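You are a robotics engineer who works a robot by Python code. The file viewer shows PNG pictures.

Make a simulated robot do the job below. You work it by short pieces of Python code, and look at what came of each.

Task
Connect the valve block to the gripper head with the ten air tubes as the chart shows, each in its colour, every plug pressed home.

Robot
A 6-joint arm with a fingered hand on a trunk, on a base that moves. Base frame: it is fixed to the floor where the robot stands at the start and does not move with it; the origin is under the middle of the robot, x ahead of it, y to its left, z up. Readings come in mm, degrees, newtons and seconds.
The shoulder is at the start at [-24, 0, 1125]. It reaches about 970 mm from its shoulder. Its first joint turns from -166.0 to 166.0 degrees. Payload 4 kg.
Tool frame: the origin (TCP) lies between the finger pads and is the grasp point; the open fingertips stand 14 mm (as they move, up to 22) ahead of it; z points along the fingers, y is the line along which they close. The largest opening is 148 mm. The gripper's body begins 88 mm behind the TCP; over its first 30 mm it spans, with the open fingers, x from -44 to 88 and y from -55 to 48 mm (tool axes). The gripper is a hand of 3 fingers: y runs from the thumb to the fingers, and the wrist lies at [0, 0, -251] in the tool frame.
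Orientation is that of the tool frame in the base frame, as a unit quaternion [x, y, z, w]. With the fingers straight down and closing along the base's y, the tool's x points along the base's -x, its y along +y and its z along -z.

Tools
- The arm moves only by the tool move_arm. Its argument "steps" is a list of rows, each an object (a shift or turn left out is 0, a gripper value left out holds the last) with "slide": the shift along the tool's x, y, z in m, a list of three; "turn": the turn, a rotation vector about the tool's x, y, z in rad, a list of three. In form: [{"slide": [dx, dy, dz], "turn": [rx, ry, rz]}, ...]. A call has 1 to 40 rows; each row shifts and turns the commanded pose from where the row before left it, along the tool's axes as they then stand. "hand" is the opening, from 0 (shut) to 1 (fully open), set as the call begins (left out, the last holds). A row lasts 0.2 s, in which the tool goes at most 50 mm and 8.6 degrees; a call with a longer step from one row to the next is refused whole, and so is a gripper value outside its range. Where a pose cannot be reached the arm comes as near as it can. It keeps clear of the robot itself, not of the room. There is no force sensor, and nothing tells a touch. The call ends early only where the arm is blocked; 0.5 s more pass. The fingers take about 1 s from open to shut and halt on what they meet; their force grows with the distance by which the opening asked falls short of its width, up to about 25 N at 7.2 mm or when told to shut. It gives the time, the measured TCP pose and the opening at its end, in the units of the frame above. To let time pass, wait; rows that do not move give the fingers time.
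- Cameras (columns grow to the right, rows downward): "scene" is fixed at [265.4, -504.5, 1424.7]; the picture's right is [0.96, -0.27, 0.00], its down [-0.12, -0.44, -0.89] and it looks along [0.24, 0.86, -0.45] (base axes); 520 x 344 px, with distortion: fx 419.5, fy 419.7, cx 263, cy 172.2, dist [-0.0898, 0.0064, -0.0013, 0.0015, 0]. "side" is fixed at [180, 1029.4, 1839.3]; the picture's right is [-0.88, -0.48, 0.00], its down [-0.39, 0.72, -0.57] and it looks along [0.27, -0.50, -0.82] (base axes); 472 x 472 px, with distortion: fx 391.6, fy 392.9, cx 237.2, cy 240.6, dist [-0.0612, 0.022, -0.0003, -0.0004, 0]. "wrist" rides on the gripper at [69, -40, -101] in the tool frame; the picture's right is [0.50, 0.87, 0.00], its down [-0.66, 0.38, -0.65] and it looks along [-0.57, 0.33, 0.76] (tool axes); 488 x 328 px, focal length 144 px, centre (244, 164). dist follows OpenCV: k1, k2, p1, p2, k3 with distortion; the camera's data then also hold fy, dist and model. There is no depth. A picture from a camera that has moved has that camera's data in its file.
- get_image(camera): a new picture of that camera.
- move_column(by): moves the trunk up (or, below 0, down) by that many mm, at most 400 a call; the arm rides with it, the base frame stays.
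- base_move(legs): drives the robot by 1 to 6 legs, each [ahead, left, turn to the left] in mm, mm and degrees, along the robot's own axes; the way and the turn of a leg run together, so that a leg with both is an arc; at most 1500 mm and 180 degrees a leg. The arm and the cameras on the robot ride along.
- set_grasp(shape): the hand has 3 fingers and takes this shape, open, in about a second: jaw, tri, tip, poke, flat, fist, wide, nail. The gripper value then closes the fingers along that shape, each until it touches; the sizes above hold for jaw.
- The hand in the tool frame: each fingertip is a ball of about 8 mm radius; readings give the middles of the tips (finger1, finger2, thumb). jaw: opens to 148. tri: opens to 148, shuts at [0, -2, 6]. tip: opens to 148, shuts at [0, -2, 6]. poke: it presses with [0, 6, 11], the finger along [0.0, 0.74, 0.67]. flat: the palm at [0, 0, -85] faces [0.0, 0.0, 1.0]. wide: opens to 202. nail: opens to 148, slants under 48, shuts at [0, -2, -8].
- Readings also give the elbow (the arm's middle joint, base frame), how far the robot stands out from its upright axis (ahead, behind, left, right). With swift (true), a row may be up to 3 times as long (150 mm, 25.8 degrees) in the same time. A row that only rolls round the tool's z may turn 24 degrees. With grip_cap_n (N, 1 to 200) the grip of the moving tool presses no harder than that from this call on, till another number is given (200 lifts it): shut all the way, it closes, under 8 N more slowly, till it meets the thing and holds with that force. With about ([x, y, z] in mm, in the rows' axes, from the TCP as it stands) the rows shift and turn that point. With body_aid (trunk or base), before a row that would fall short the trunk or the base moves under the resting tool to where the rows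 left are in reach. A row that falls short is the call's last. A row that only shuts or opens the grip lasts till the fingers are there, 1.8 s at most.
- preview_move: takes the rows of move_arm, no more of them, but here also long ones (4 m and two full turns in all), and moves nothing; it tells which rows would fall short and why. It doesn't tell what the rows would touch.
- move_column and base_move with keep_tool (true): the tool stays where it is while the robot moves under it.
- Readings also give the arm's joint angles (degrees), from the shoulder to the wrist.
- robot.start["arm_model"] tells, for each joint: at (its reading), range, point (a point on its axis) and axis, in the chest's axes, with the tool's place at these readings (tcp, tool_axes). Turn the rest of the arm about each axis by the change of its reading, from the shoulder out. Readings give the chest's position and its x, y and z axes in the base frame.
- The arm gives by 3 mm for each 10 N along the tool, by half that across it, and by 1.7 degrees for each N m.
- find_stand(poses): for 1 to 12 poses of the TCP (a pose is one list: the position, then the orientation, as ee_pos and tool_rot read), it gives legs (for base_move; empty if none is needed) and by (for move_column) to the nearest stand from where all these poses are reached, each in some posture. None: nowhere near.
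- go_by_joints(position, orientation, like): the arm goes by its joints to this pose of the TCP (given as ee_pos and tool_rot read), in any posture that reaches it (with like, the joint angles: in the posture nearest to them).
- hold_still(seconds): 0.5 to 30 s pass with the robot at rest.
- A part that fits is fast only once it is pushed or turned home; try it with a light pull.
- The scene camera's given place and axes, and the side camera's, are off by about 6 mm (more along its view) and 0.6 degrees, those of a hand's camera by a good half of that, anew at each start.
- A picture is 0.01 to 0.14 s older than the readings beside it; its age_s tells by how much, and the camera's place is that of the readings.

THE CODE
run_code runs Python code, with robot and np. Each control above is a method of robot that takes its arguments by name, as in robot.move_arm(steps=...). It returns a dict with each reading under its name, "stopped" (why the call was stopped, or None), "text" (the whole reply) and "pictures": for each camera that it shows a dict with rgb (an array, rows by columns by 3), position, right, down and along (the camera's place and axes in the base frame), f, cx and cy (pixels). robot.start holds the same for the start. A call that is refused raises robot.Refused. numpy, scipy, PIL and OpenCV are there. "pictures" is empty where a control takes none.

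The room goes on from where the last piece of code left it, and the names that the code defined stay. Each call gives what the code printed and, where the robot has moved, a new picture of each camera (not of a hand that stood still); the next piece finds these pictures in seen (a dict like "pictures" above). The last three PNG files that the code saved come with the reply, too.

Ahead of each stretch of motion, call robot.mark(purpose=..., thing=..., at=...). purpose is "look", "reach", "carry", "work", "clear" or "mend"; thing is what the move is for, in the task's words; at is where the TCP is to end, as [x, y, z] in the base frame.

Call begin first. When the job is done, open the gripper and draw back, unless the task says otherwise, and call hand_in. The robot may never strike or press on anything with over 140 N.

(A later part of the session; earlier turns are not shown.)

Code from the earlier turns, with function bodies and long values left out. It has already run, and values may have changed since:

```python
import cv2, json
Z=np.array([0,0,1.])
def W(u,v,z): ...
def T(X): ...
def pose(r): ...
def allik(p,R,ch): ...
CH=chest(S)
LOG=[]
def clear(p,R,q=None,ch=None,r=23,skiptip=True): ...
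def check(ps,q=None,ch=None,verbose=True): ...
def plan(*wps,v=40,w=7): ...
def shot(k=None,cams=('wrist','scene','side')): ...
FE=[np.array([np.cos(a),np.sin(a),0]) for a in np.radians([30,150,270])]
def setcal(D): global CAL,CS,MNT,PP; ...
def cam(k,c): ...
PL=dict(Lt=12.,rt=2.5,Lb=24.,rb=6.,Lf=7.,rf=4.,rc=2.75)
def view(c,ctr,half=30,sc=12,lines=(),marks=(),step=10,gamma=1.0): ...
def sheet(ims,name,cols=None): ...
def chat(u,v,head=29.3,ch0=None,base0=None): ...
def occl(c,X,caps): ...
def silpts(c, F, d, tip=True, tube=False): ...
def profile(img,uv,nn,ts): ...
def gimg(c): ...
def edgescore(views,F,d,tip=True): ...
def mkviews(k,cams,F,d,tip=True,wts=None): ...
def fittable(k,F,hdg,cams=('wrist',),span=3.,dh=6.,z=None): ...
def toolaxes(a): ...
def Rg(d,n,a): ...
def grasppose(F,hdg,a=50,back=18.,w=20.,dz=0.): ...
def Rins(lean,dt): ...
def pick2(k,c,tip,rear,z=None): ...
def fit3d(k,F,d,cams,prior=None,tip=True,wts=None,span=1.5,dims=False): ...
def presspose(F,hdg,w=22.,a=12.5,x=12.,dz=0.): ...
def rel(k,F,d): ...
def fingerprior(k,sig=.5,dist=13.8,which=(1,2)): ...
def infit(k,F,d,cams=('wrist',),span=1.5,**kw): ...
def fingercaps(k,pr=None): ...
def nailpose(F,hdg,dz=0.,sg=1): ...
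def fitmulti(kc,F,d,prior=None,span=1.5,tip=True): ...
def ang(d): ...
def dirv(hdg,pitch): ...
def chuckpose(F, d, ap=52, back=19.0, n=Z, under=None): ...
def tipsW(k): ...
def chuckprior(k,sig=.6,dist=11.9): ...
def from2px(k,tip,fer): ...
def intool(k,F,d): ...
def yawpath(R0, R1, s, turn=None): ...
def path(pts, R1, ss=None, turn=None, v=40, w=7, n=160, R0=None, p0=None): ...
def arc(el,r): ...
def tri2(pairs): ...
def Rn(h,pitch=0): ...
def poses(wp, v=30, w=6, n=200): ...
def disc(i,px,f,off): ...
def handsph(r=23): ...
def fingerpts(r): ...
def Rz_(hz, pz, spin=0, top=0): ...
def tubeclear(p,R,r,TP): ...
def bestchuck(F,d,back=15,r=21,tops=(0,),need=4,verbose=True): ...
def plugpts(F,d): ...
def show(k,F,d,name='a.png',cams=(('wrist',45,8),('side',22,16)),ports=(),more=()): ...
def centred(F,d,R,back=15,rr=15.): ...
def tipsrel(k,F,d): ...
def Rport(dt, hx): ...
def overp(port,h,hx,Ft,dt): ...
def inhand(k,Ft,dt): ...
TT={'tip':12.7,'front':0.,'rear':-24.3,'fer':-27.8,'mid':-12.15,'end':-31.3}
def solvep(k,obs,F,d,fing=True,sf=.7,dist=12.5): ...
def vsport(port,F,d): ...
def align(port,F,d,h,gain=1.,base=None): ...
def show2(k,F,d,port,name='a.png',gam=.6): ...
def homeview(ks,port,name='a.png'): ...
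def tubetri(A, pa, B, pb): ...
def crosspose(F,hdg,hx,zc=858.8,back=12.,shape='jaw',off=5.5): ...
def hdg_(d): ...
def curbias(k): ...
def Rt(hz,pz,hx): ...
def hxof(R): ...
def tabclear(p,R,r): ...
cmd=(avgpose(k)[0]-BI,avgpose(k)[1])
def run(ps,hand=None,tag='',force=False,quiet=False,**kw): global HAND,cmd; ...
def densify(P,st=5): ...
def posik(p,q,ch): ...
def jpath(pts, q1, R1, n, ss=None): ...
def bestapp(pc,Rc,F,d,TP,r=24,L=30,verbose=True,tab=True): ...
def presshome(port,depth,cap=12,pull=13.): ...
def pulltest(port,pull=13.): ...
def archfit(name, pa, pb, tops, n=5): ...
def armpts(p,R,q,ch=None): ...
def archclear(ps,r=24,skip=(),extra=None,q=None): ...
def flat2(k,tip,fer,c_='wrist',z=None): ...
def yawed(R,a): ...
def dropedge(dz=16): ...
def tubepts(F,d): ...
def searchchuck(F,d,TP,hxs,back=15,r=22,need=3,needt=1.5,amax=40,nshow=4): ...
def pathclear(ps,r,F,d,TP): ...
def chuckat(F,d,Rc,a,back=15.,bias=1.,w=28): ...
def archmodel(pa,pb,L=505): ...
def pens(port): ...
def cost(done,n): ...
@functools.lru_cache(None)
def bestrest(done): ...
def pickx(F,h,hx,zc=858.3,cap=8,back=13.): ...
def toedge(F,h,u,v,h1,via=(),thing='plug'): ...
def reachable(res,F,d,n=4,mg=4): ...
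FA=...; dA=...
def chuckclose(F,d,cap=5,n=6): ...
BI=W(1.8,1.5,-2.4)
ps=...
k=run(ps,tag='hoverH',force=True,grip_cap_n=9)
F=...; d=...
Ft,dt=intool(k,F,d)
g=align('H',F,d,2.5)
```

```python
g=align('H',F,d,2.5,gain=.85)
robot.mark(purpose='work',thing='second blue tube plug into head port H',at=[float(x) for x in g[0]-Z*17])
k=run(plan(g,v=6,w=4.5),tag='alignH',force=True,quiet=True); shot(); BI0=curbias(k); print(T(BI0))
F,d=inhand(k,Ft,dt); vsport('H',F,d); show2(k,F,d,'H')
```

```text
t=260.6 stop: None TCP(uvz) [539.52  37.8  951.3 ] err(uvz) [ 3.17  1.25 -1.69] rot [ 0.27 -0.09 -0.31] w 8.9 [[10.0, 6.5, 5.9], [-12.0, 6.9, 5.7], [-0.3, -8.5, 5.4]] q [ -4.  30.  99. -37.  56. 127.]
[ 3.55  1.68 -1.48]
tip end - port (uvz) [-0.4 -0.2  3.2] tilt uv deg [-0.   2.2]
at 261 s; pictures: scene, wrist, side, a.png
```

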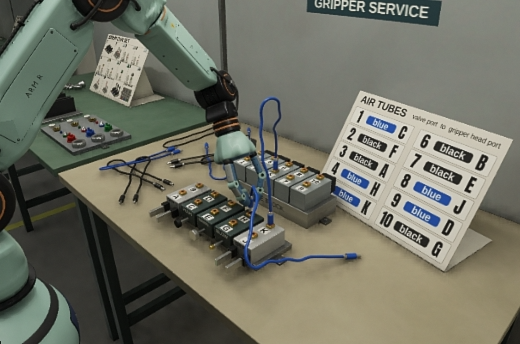

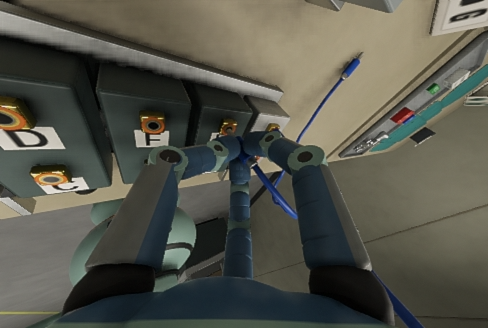

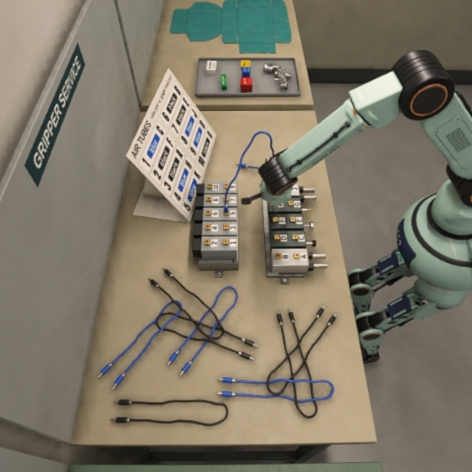

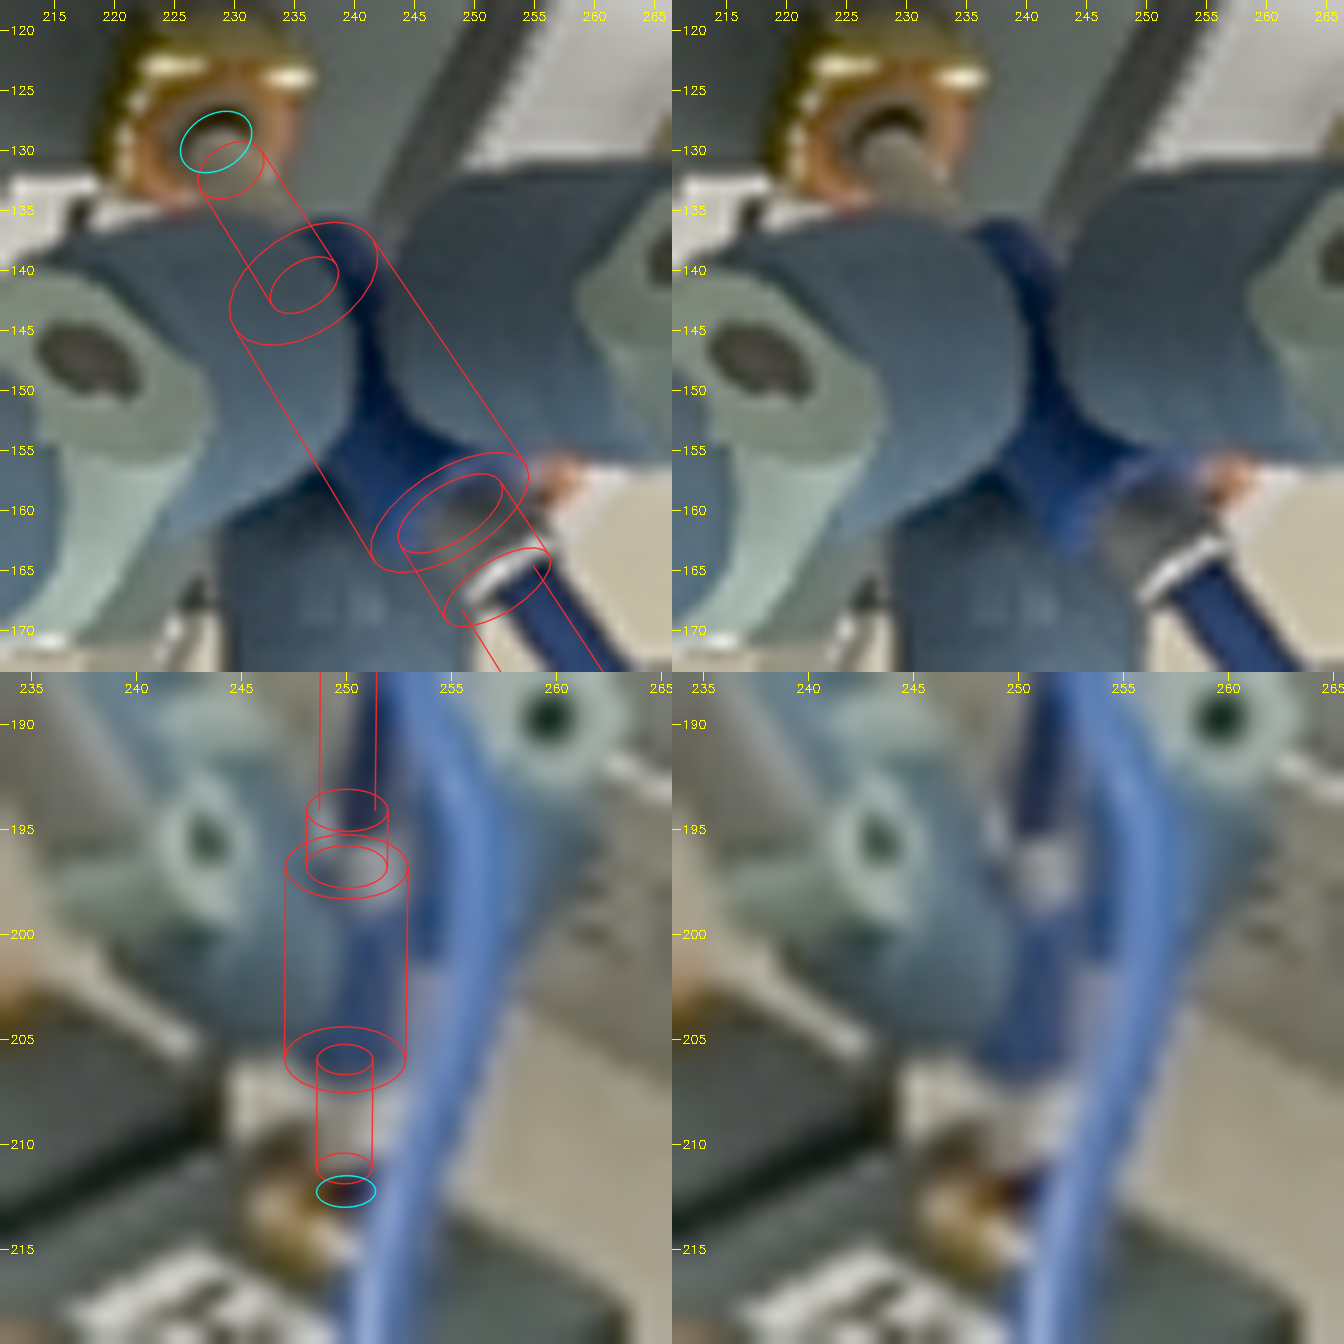

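```python
F,d=solvep(k,[('wrist','front',(235.4,140.6),.7),('wrist','tip',(229.3,130.8),.4),('wrist','rear',(248.2,159.9)),('wrist','end',(252.4,166)),('scene','front',(249.7,205.6),(.3,.5)),('scene','end',(250.6,194.8),(.3,.5)),('scene','tip',(249.3,210.6),(.3,.7))],F,d,dist=11.8,sf=1.2)
vsport('H',F,d); Ft,dt=intool(k,F,d)
def startin(port,F,d,holepx=None,depth=5.,gain=.7):
    dp=0 if holepx is None else .7*(cam(len(LOG)-1,'wrist').onz(np.array(holepx,float),PP[port][2])-PP[port])
    h=(F+d*PL['Lt']-PP[port])[2]; h1=min(h,2.)
    p,R=align(port,F,d,h1,gain); p=p+dp; print('shift',T(p-cmd[0]).round(1))
    ps=[(p,R),(p,R)] if np.linalg.norm((p-cmd[0])[:2])>1.5 else [(p,R)]
    ps+=[(p-Z*t,R) for t in np.linspace(0,h1+depth,5)[1:]]
    k=run(ps,tag='ins'+port,force=True,quiet=True); shot(); print('give',T(curbias(k)-BI0).round(1))
    F,d=inhand(k,Ft,dt); vsport(port,F,d); show2(k,F,d,port); return k
k=startin('H',F,d,(228.5,129))
```

```text
res [ 0.   0.1 -1.2  0.4  0.3 -0.1  0.2 -0.   0.6  0.6 -1.1 -0.9  1.4  0.5 -0.5 -0.2  0.8 -0.3]
tip end - port (uvz) [0.3 1.  2.9] tilt uv deg [0.7 4.6]
in tool F [-0.82 -4.65 21.58] d [-0.   -0.57  0.82] a' 55 az -90
shift [ 0.3  1.2 -1.2]
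t=264.0 stop: None TCP(uvz) [540.32  39.42 943.6 ] err(uvz) [ 3.62  1.68 -1.23] rot [ 0.22 -0.34 -0.21] w 0.0 [[5.6, 3.9, 6.7], [-6.4, 3.4, 5.3], [0.4, -5.6, 6.3]] q [ -6.  32.  99. -40.  57. 132.]
give [ 0.1  0.3 -0.2]
tip end - port (uvz) [ 0.6  0.5 -5.1] tilt uv deg [0.4 1.3]
at 264 s; pictures: scene, wrist, side, a.png
```

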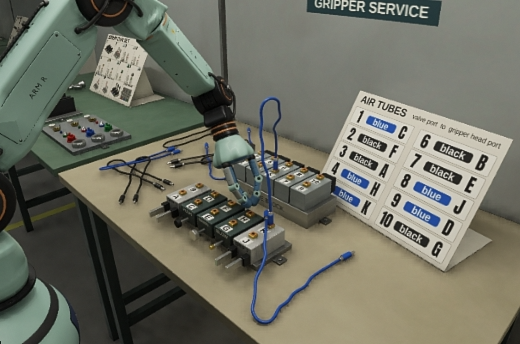

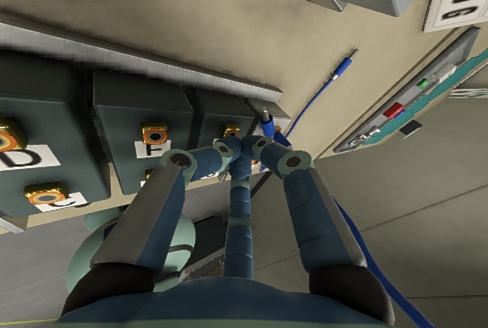

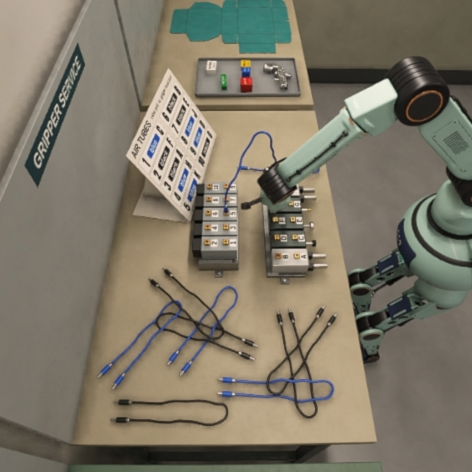

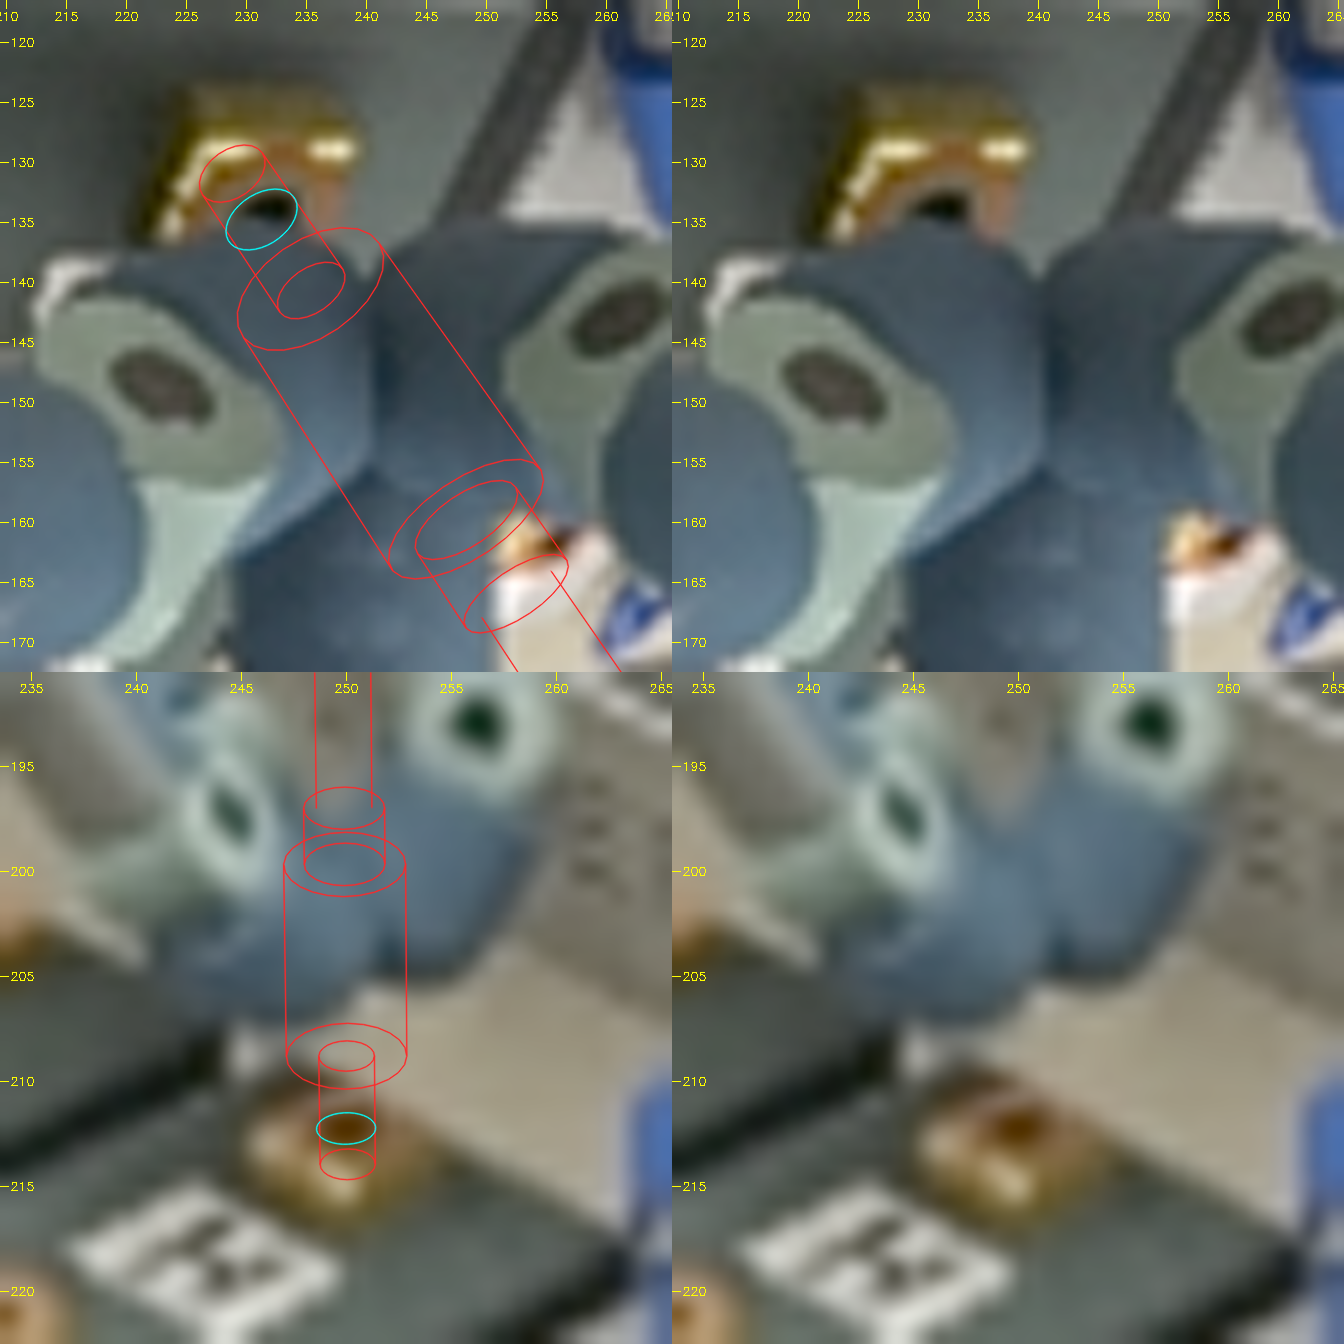

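```python
p,R=cmd
robot.mark(purpose='mend',thing='second blue tube, first plug',at=[float(x) for x in W(450,50,1000)])
ps=poses([(p+W(-12,14,22),R),(W(455,60,1005),Rt(300,-68,0))],v=25,w=6); print(archclear(ps,24))
k=run(ps,hand=34/148,tag='up'); shot()
s=cam(k,'scene'); c=cam(k,'wrist'); sd=cam(k,'side')
sheet([view(s,(290,265),75,6,step=10),view(c,(270,130),90,5,step=10,gamma=.8),view(sd,(285,175),45,10)],'a.png',2)
```

```text
[47, 49, 43, 45, 53, 59, 62]
rows 7 ik True margin 19 maxdq 7 min|j5| 34 clear 35 head:fing q [ -2.   6. 128. -37.  34. 122.]
t=265.7 stop: None TCP(uvz) [ 456.72   62.71 1003.5 ] err(uvz) [ 1.72  2.71 -1.5 ] rot [ 0.01 -0.36 -0.09] w 34.4 [[22.0, 13.7, 6.4], [-21.8, 12.0, 5.6], [0.1, -25.0, 5.2]] q [ -3.   6. 127. -37.  34. 123.]
at 266 s; pictures: scene, wrist, side, a.png
```

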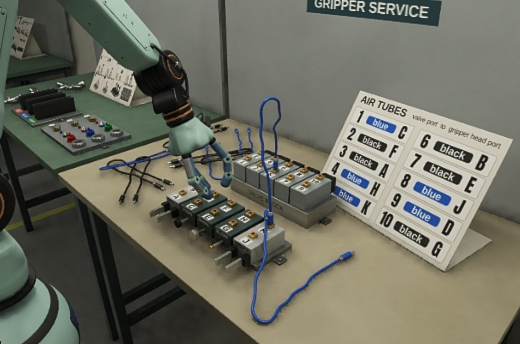

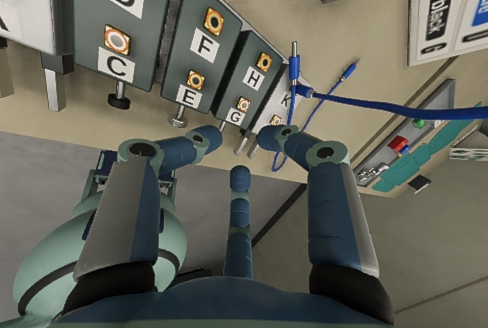

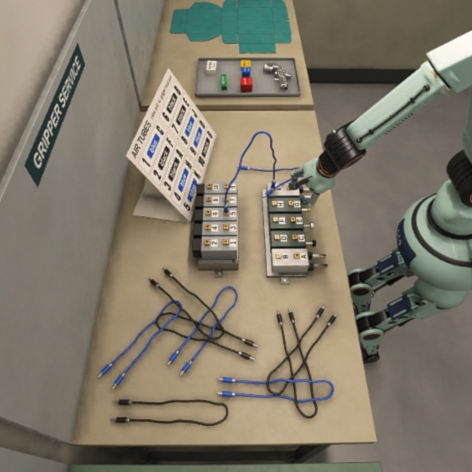

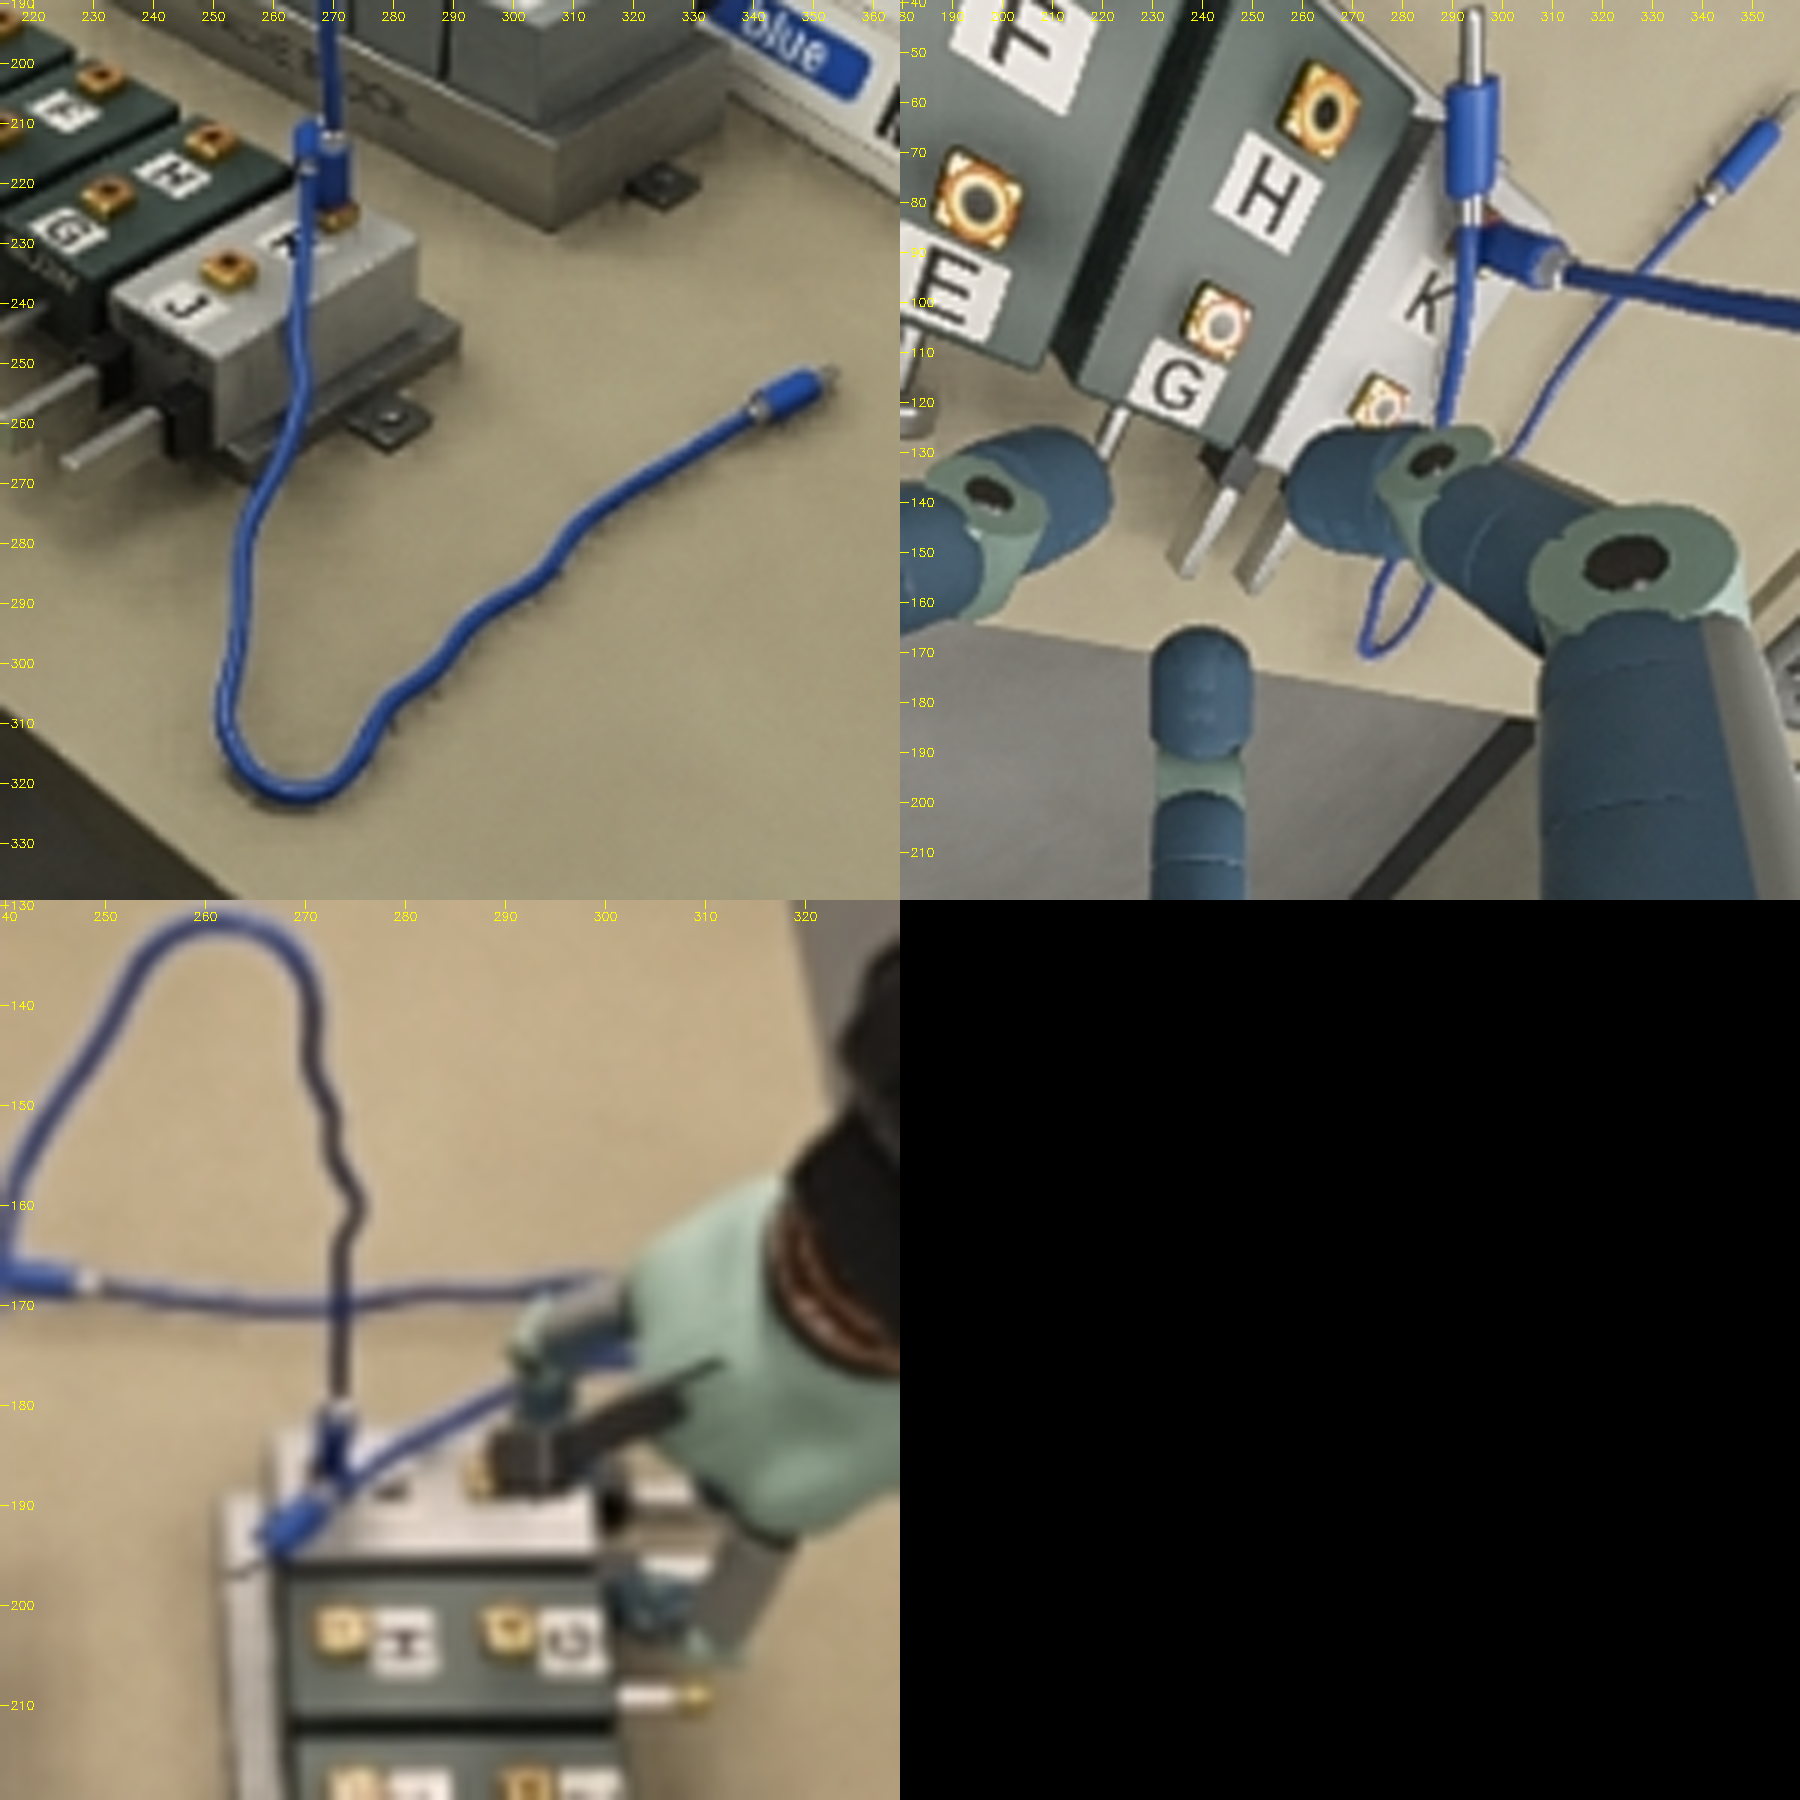

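```python
import time
print(TT,PL,FE, T(BI))
k=shot()
sheet([cv2.resize(LOG[k]['pics'][c]['rgb'],None,fx=2,fy=2,interpolation=cv2.INTER_CUBIC) for c in ('wrist','scene')],'a.png',1)
sheet([cv2.resize(LOG[k]['pics']['side']['rgb'],None,fx=2.5,fy=2.5,interpolation=cv2.INTER_CUBIC)],'b.png',1)
```

```text
{'tip': 14.0, 'front': 0.0, 'rear': -24.3, 'fer': -27.8, 'mid': -12.15, 'end': -31.3} {'Lt': 14.0, 'rt': 3.0, 'Lb': 24.3, 'rb': 6.5, 'Lf': 7.0, 'rf': 4.3, 'rc': 2.95} [array([0.87, 0.5 , 0.  ]), array([-0.87,  0.5 ,  0.  ]), array([-0., -1.,  0.])] [ 1.8  1.5 -2.4]
at 266 s; pictures: a.png, b.png
```

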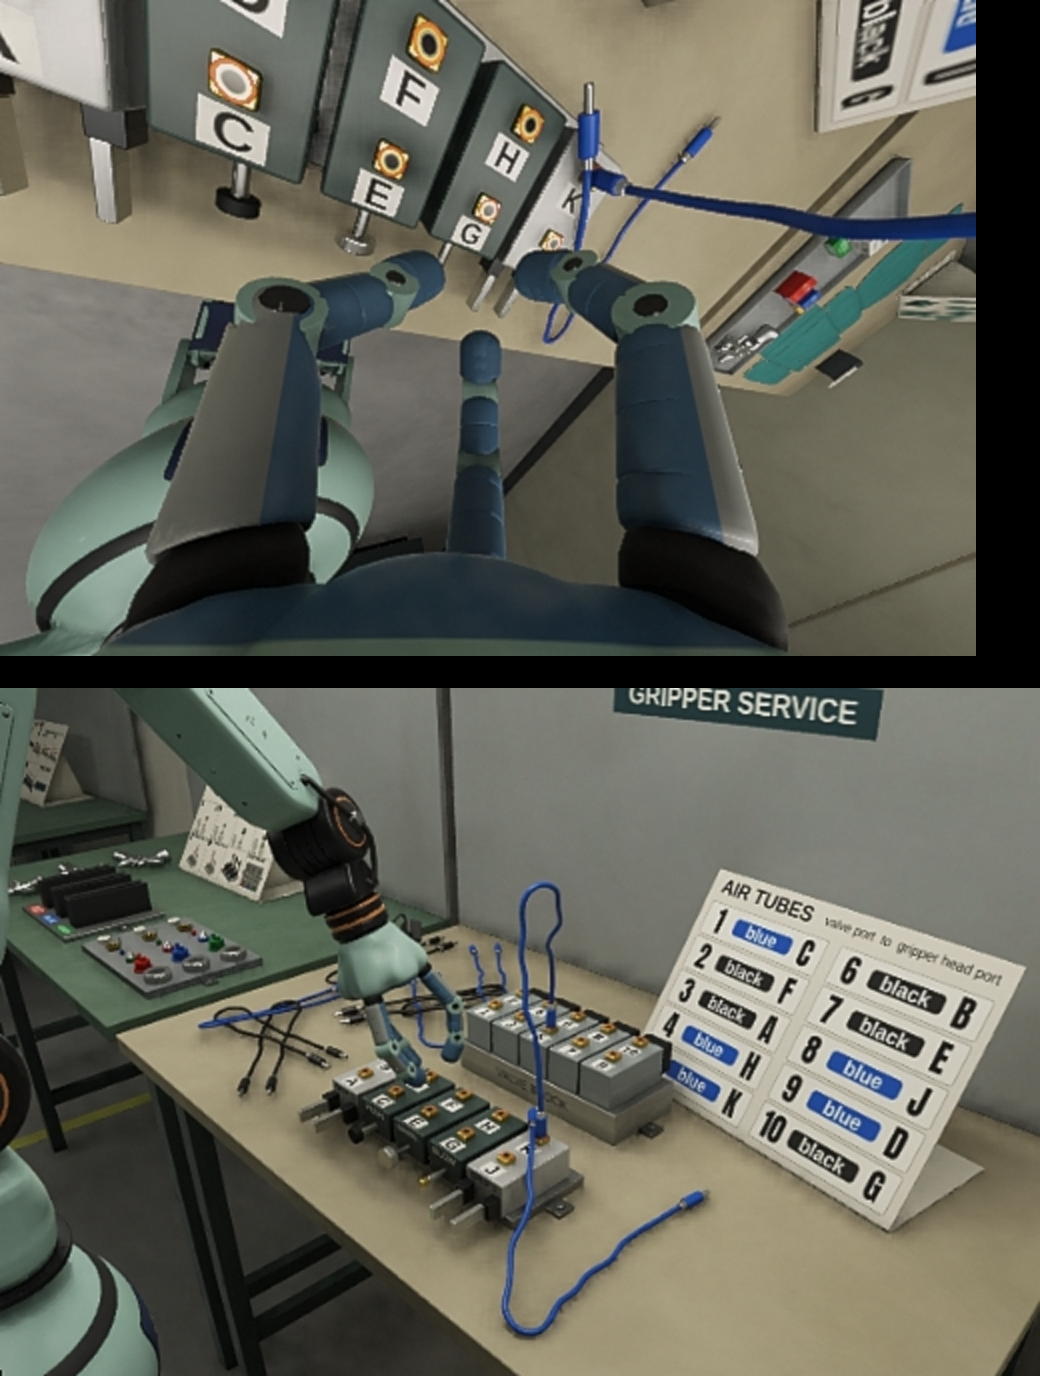

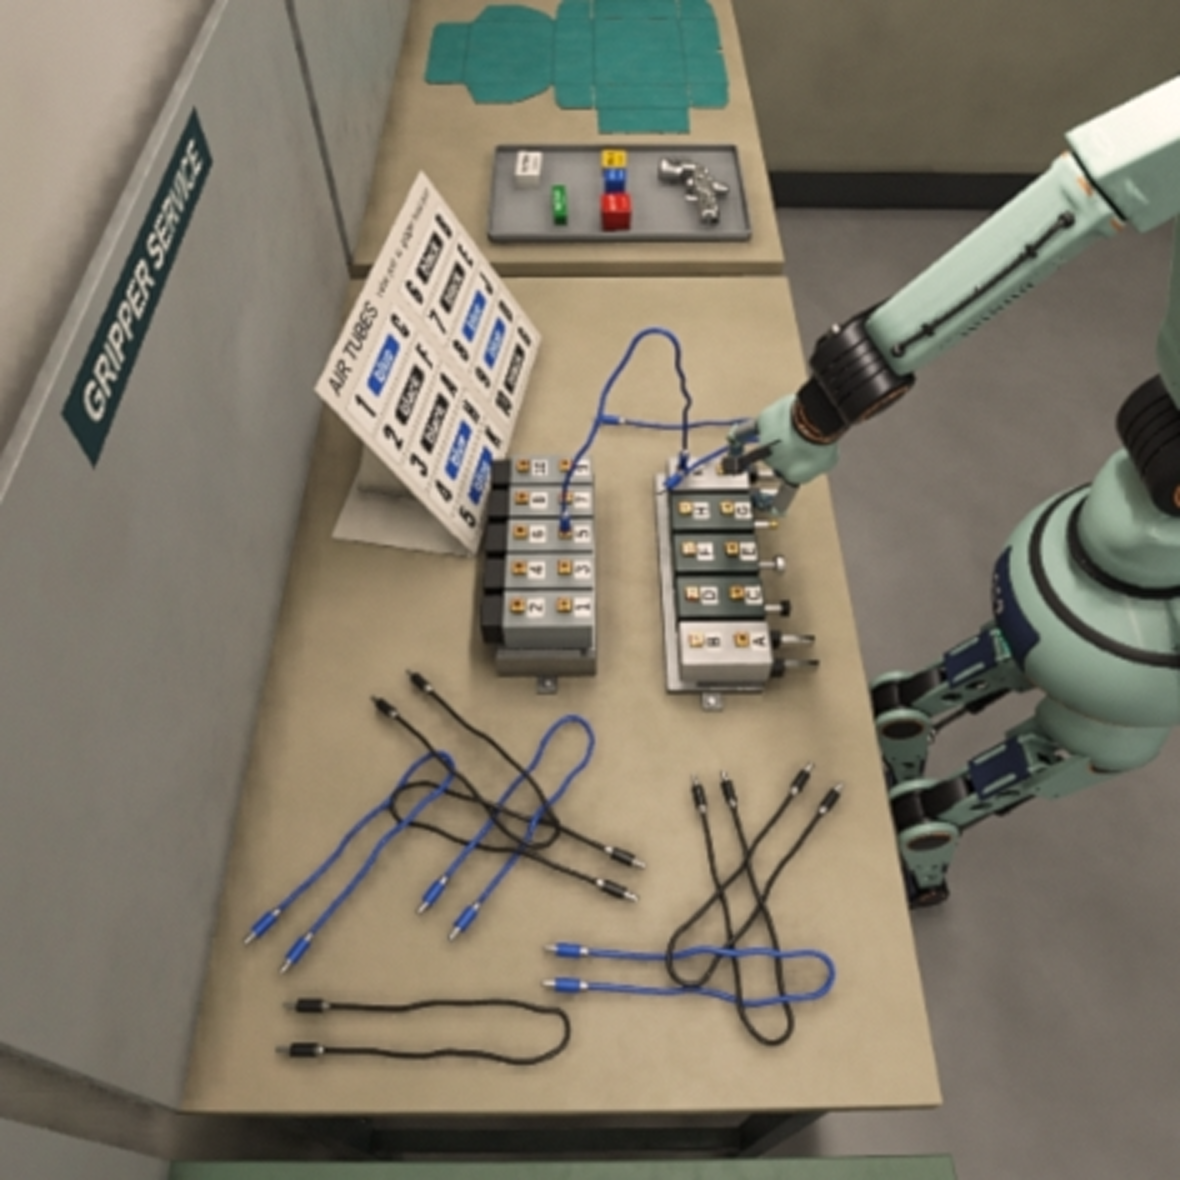

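```python
for i,e in enumerate(LOG):
    r=e['r']; ft=np.array(r['fingertips']); p,R=pose(r)
    print(i,e['tag'],'t%.0f'%r['time'],r.get('shape'),'w',r['grip_width'],'r',np.hypot(ft[:,0],ft[:,1]).round(1),'z',ft[:,2].round(0),T(p).round().astype(int),'pitch %.0f'%np.degrees(np.arcsin(R[2,2])))
```

```text
] z [6. 6. 6.] [ 488 -164  867] pitch -77
28 pinch t57 jaw w 14.6 r [10.9 13.7 12.3] z [5. 4. 5.] [ 487 -163  867] pitch -77
29 preB t59 jaw w 25.6 r [20.8 20.5 21.4] z [6. 6. 6.] [ 506 -160  880] pitch -40
30 downB t61 jaw w 19.9 r [12.6 13.5 15.7] z [4. 4. 4.] [ 507 -163  869] pitch -40
31 pinch t62 jaw w 16.8 r [10.3 12.7 15.2] z [4. 4. 5.] [ 507 -163  869] pitch -40
32 slide t65 jaw w 11.3 r [13.1 12.9 14.1] z [7. 5. 6.] [ 294 -200  870] pitch -40
33 up t67 jaw w 11.4 r [13.1 12.9 14.1] z [7. 5. 6.] [ 422 -174  949] pitch -90
34 nail t68 nail w 138.9 r [79.8 76.5 78.6] z [7. 8. 8.] [ 422 -174  949] pitch -90
35 nail24 t70 nail w 26.6 r [21.1 21.4 21.6] z [-8. -8. -8.] [ 475 -167  918] pitch -90
36 downN t72 nail w 31.9 r [23.6 24.2 23.9] z [-8. -9. -9.] [ 469 -169  853] pitch -90
37 downN t72 nail w 31.9 r [23.6 24.2 23.9] z [-8. -9. -9.] [ 470 -167  851] pitch -90
38 shutN t74 nail w 16.1 r [15.3 13.6 15.9] z [-8. -9. -9.] [ 468 -167  850] pitch -90
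39 slide t76 nail w 15.8 r [15.1 13.6 15.9] z [-9. -9. -9.] [ 404 -186  860] pitch -90
40 slide t77 nail w 15.8 r [15.1 13.6 15.9] z [-9. -9. -9.] [ 292 -207  854] pitch -90
41 set t78 nail w 15.8 r [15.1 13.6 15.9] z [-9. -9. -9.] [ 293 -208  850] pitch -90
42 release t79 nail w 38.1 r [27.4 27.3 28.8] z [-9. -8. -8.] [ 292 -208  850] pitch -90
43 up t81 nail w 38.1 r [27.4 27.3 28.8] z [-9. -8. -8.] [ 316 -208  925] pitch -63
44 jaw t82 jaw w 144.2 r [79.9 79.6 80. ] z [7. 8. 6.] [ 316 -208  925] pitch -63
45 preC t84 jaw w 24.0 r [19.3 20.3 21.7] z [6. 6. 6.] [ 301 -213  879] pitch -50
46 downC t86 jaw w 24.0 r [20.4 20.2 19.6] z [6. 6. 6.] [ 306 -214  857] pitch -50
47 grip t88 jaw w 12.3 r [ 7.8 11.7 14.5] z [3. 5. 6.] [ 306 -215  856] pitch -50
48 raise t91 jaw w 12.4 r [ 8.9 12.8 13.4] z [4. 4. 5.] [ 333 -211 1062] pitch -59
49 raise t94 jaw w 9.3 r [4.1 7.6 9.5] z [1. 3. 4.] [ 348 -194 1318] pitch -70
50 wait t99 jaw w 0.2 r [6.9 5.9 6. ] z [6. 7. 6.] [ 348 -193 1318] pitch -70
51 nail t100 nail w 136.0 r [77.  75.9 77.1] z [8. 8. 7.] [ 348 -193 1318] pitch -70
52 preN t103 nail w 34.2 r [24.6 24.9 25.1] z [-8. -9. -8.] [ 408 -323  874] pitch -90
53 downN t104 nail w 34.3 r [24.6 24.9 25.1] z [-8. -9. -8.] [ 407 -320  848] pitch -90
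54 shutN t105 nail w 18.2 r [16.8 14.9 19. ] z [-9. -8. -8.] [ 406 -320  848] pitch -90
55 pull t108 nail w 0.0 r [6.7 7.7 7.7] z [-7. -7. -8.] [ 595 -201  896] pitch -90
56 preN t112 nail w 32.8 r [25.3 25.7 24.7] z [-7. -9. -8.] [ 495 -277  853] pitch -90
57 downN t113 nail w 33.7 r [24.4 25.7 24.7] z [-8. -9. -8.] [ 497 -276  851] pitch -90
58 shutN t115 nail w 16.5 r [12.8 13.1 15.7] z [-10. -10.  -9.] [ 497 -277  849] pitch -90
59 lift t116 nail w 15.4 r [12.5 13.1 15.7] z [-11. -10.  -9.] [ 498 -278  878] pitch -90
60 R1 out 1 t120 nail w 13.2 r [11.4 11.1 16.2] z [-10. -10.  -8.] [ 476 -319 1174] pitch -48
61 R1 out 2 t122 nail w 13.6 r [11.4 11.1 16.2] z [-10. -10.  -8.] [ 501 -278 1343] pitch -38
62 R1 lay t128 nail w 13.5 r [10.5 10.8 16.2] z [-10.  -8.  -8.] [ 388 -340  965] pitch -65
63 R1 edge t130 nail w 13.5 r [10.5 10.8 16.2] z [-10.  -8.  -8.] [ 274 -305  854] pitch -90
64 R1 rel t132 nail w 43.1 r [29.9 30.6 29.9] z [-8. -8. -7.] [ 273 -305  880] pitch -90
65 jaw t133 jaw w 144.8 r [81.9 82.  80.7] z [6. 6. 6.] [ 273 -305  880] pitch -90
66 preC t136 jaw w 32.5 r [22.6 23.2 24. ] z [5. 6. 6.] [ 265 -322  826] pitch -44
67 atC t137 jaw w 32.7 r [22.6 23.2 24. ] z [5. 6. 6.] [ 281 -313  817] pitch -44
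68 chuck t140 jaw w 12.0 r [11.6 13.2 13.8] z [6. 6. 5.] [ 281 -313  817] pitch -44
69 hoverK t145 jaw w 11.5 r [12.8 13.  13.8] z [7. 6. 5.] [535 -29 958] pitch -68
70 alignK t146 jaw w 11.4 r [12.8 13.  13.8] z [7. 6. 5.] [537 -30 952] pitch -64
71 insK t151 jaw w 10.3 r [12.4 12.9 11.8] z [7. 6. 4.] [535 -29 946] pitch -63
72 alignK t152 jaw w 10.1 r [12.1 13.6 13.2] z [7. 6. 4.] [536 -29 950] pitch -68
73 insK t158 jaw w 10.1 r [11.  11.8 13.2] z [6. 6. 4.] [537 -30 946] pitch -70
74 insK t159 jaw w 9.3 r [11.3 13.  12.4] z [6. 6. 5.] [538 -31 939] pitch -69
75 insK t161 jaw w 11.0 r [11.3 11.8 10.1] z [6. 6. 4.] [537 -31 932] pitch -69
76 pressK t162 jaw w 11.2 r [11.3 12.3 10.1] z [6. 4. 4.] [537 -31 933] pitch -69
77 pullK t163 jaw w 9.6 r [10.7 12.5 13. ] z [6. 6. 5.] [537 -31 935] pitch -70
78 pullK t164 jaw w 9.1 r [10.8 12.7 13. ] z [6. 6. 5.] [538 -31 936] pitch -70
79 relax t164 jaw w 9.2 r [10.8 12.7 13. ] z [6. 6. 5.] [538 -30 935] pitch -70
80 relK t167 jaw w 41.2 r [27.7 28.2 28.3] z [6. 5. 7.] [ 525  -13 1006] pitch -70
81 preX t170 jaw w 32.0 r [23.6 24.2 24.2] z [7. 6. 6.] [ 499 -149  878] pitch -90
82 downX t172 jaw w 32.1 r [23.6 24.2 24.2] z [7. 6. 6.] [ 496 -149  866] pitch -90
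83 shutX t174 jaw w 15.3 r [15.7 10.5 13.7] z [6. 4. 3.] [ 496 -150  867] pitch -90
84 edgeB t177 jaw w 14.2 r [14.4  9.8 11.4] z [6. 2. 2.] [ 249 -238  875] pitch -90
85 low t178 jaw w 14.2 r [14.4  9.8 11.4] z [6. 2. 2.] [ 251 -246  852] pitch -90
86 relB t179 jaw w 39.0 r [28.1 28.1 27.3] z [6. 6. 6.] [ 251 -246  852] pitch -90
87 wait t183 jaw w 39.0 r [28.1 28.1 27.3] z [6. 6. 6.] [ 251 -246  852] pitch -90
88 base t187 jaw w 39.0 r [28.1 28.1 27.3] z [6. 6. 6.] [ 251 -248  851] pitch -90
89 lookB t189 jaw w 39.2 r [28.1 28.1 27.3] z [6. 6. 6.] [ 244 -231  801] pitch -72
90 preB t193 jaw w 33.6 r [25.8 25.3 25.6] z [6. 6. 7.] [ 308 -159  726] pitch -56
91 atB t194 jaw w 33.6 r [25.8 25.3 25.6] z [6. 6. 7.] [ 322 -168  692] pitch -56
92 chuckB t196 jaw w 10.2 r [12.6 14.2 10.9] z [6. 6. 5.] [ 321 -168  693] pitch -56
93 hover5 t202 jaw w 9.3 r [12.1 13.1 10.9] z [6. 6. 5.] [689  93 997] pitch -72
94 align5 t203 jaw w 9.3 r [12.1 13.1 10.9] z [6. 6. 5.] [688  93 988] pitch -73
95 ins5 t205 jaw w 9.1 r [12.1 13.1 10.9] z [6. 6. 5.] [688  93 984] pitch -73
96 press5 t207 jaw w 9.0 r [12.  12.7  9.5] z [6. 5. 5.] [688  93 969] pitch -73
97 pull5 t208 jaw w 8.2 r [12.3 12.3 10.1] z [6. 6. 5.] [688  94 972] pitch -73
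98 relax t208 jaw w 8.2 r [12.3 12.3 10.1] z [6. 6. 5.] [688  93 972] pitch -73
99 rel5 t212 jaw w 35.6 r [25.  26.  25.9] z [6. 6. 6.] [ 664 -109 1038] pitch -90
100 preX t216 jaw w 32.1 r [23.3 23.1 24.1] z [6. 6. 6.] [ 517 -228  878] pitch -90
101 downX t218 jaw w 32.2 r [23.3 23.1 24.1] z [6. 6. 6.] [ 516 -228  865] pitch -90
102 shutX t219 jaw w 14.2 r [16.6  8.4 12.1] z [6. 3. 5.] [ 516 -228  864] pitch -90
103 edgeA t222 jaw w 13.1 r [15.8  7.7 10.1] z [6. 3. 3.] [ 270 -273  865] pitch -90
104 low t223 jaw w 12.0 r [11.6 10.5  9. ] z [4. 4. 3.] [ 271 -273  849] pitch -90
105 relE t224 jaw w 42.6 r [30.1 30.4 30.3] z [6. 6. 5.] [ 271 -273  849] pitch -90
106 preC t227 jaw w 42.6 r [30.1 30.4 30.3] z [6. 6. 5.] [ 276 -268  854] pitch -43
107 atC t228 jaw w 27.7 r [22.1 21.8 21.6] z [6. 6. 6.] [ 287 -263  842] pitch -43
108 chuck t230 jaw w 9.7 r [12.8 14.2 11.1] z [5. 6. 6.] [ 287 -263  842] pitch -43
109 liftA t237 jaw w 0.1 r [7.7 7.6 6.2] z [6. 6. 7.] [ 443  -18 1173] pitch -90
110 preX t241 jaw w 32.4 r [23.9 23.5 24.5] z [6. 6. 6.] [ 456 -273  879] pitch -90
111 downX t242 jaw w 32.8 r [23.  23.5 24.5] z [6. 6. 6.] [ 460 -271  866] pitch -90
112 shutX t244 jaw w 15.6 r [11.5 12.7 16.3] z [4. 4. 6.] [ 460 -271  865] pitch -90
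113 edge t246 jaw w 15.8 r [ 9.8 12.7 16.3] z [4. 4. 6.] [ 271 -200  865] pitch -90
114 low t247 jaw w 13.2 r [6.6 7.9 9.6] z [2. 4. 3.] [ 271 -200  849] pitch -90
115 relE t248 jaw w 43.0 r [30.3 30.5 29.8] z [6. 6. 6.] [ 271 -200  849] pitch -90
116 preC t251 jaw w 43.2 r [30.3 30.5 29.8] z [6. 6. 6.] [ 270 -186  829] pitch -47
117 atC t253 jaw w 28.6 r [22.2 21.4 21.5] z [5. 6. 6.] [ 289 -188  831] pitch -47
118 chuck t254 jaw w 9.6 r [12.1 13.3  9.5] z [7. 6. 5.] [ 288 -186  830] pitch -47
119 hoverH t259 jaw w 9.7 r [13.5 14.1  7.6] z [6. 6. 4.] [542  36 960] pitch -71
120 alignH t261 jaw w 8.9 r [11.9 13.8  8.5] z [6. 6. 5.] [540  38 951] pitch -60
121 insH t264 jaw w 0.0 r [6.8 7.2 5.6] z [7. 5. 6.] [540  39 944] pitch -57
122 up t266 jaw w 34.4 r [25.9 24.9 25. ] z [6. 6. 5.] [ 457   63 1004] pitch -68
at 266 s; pictures: none, as the robot has not moved
```

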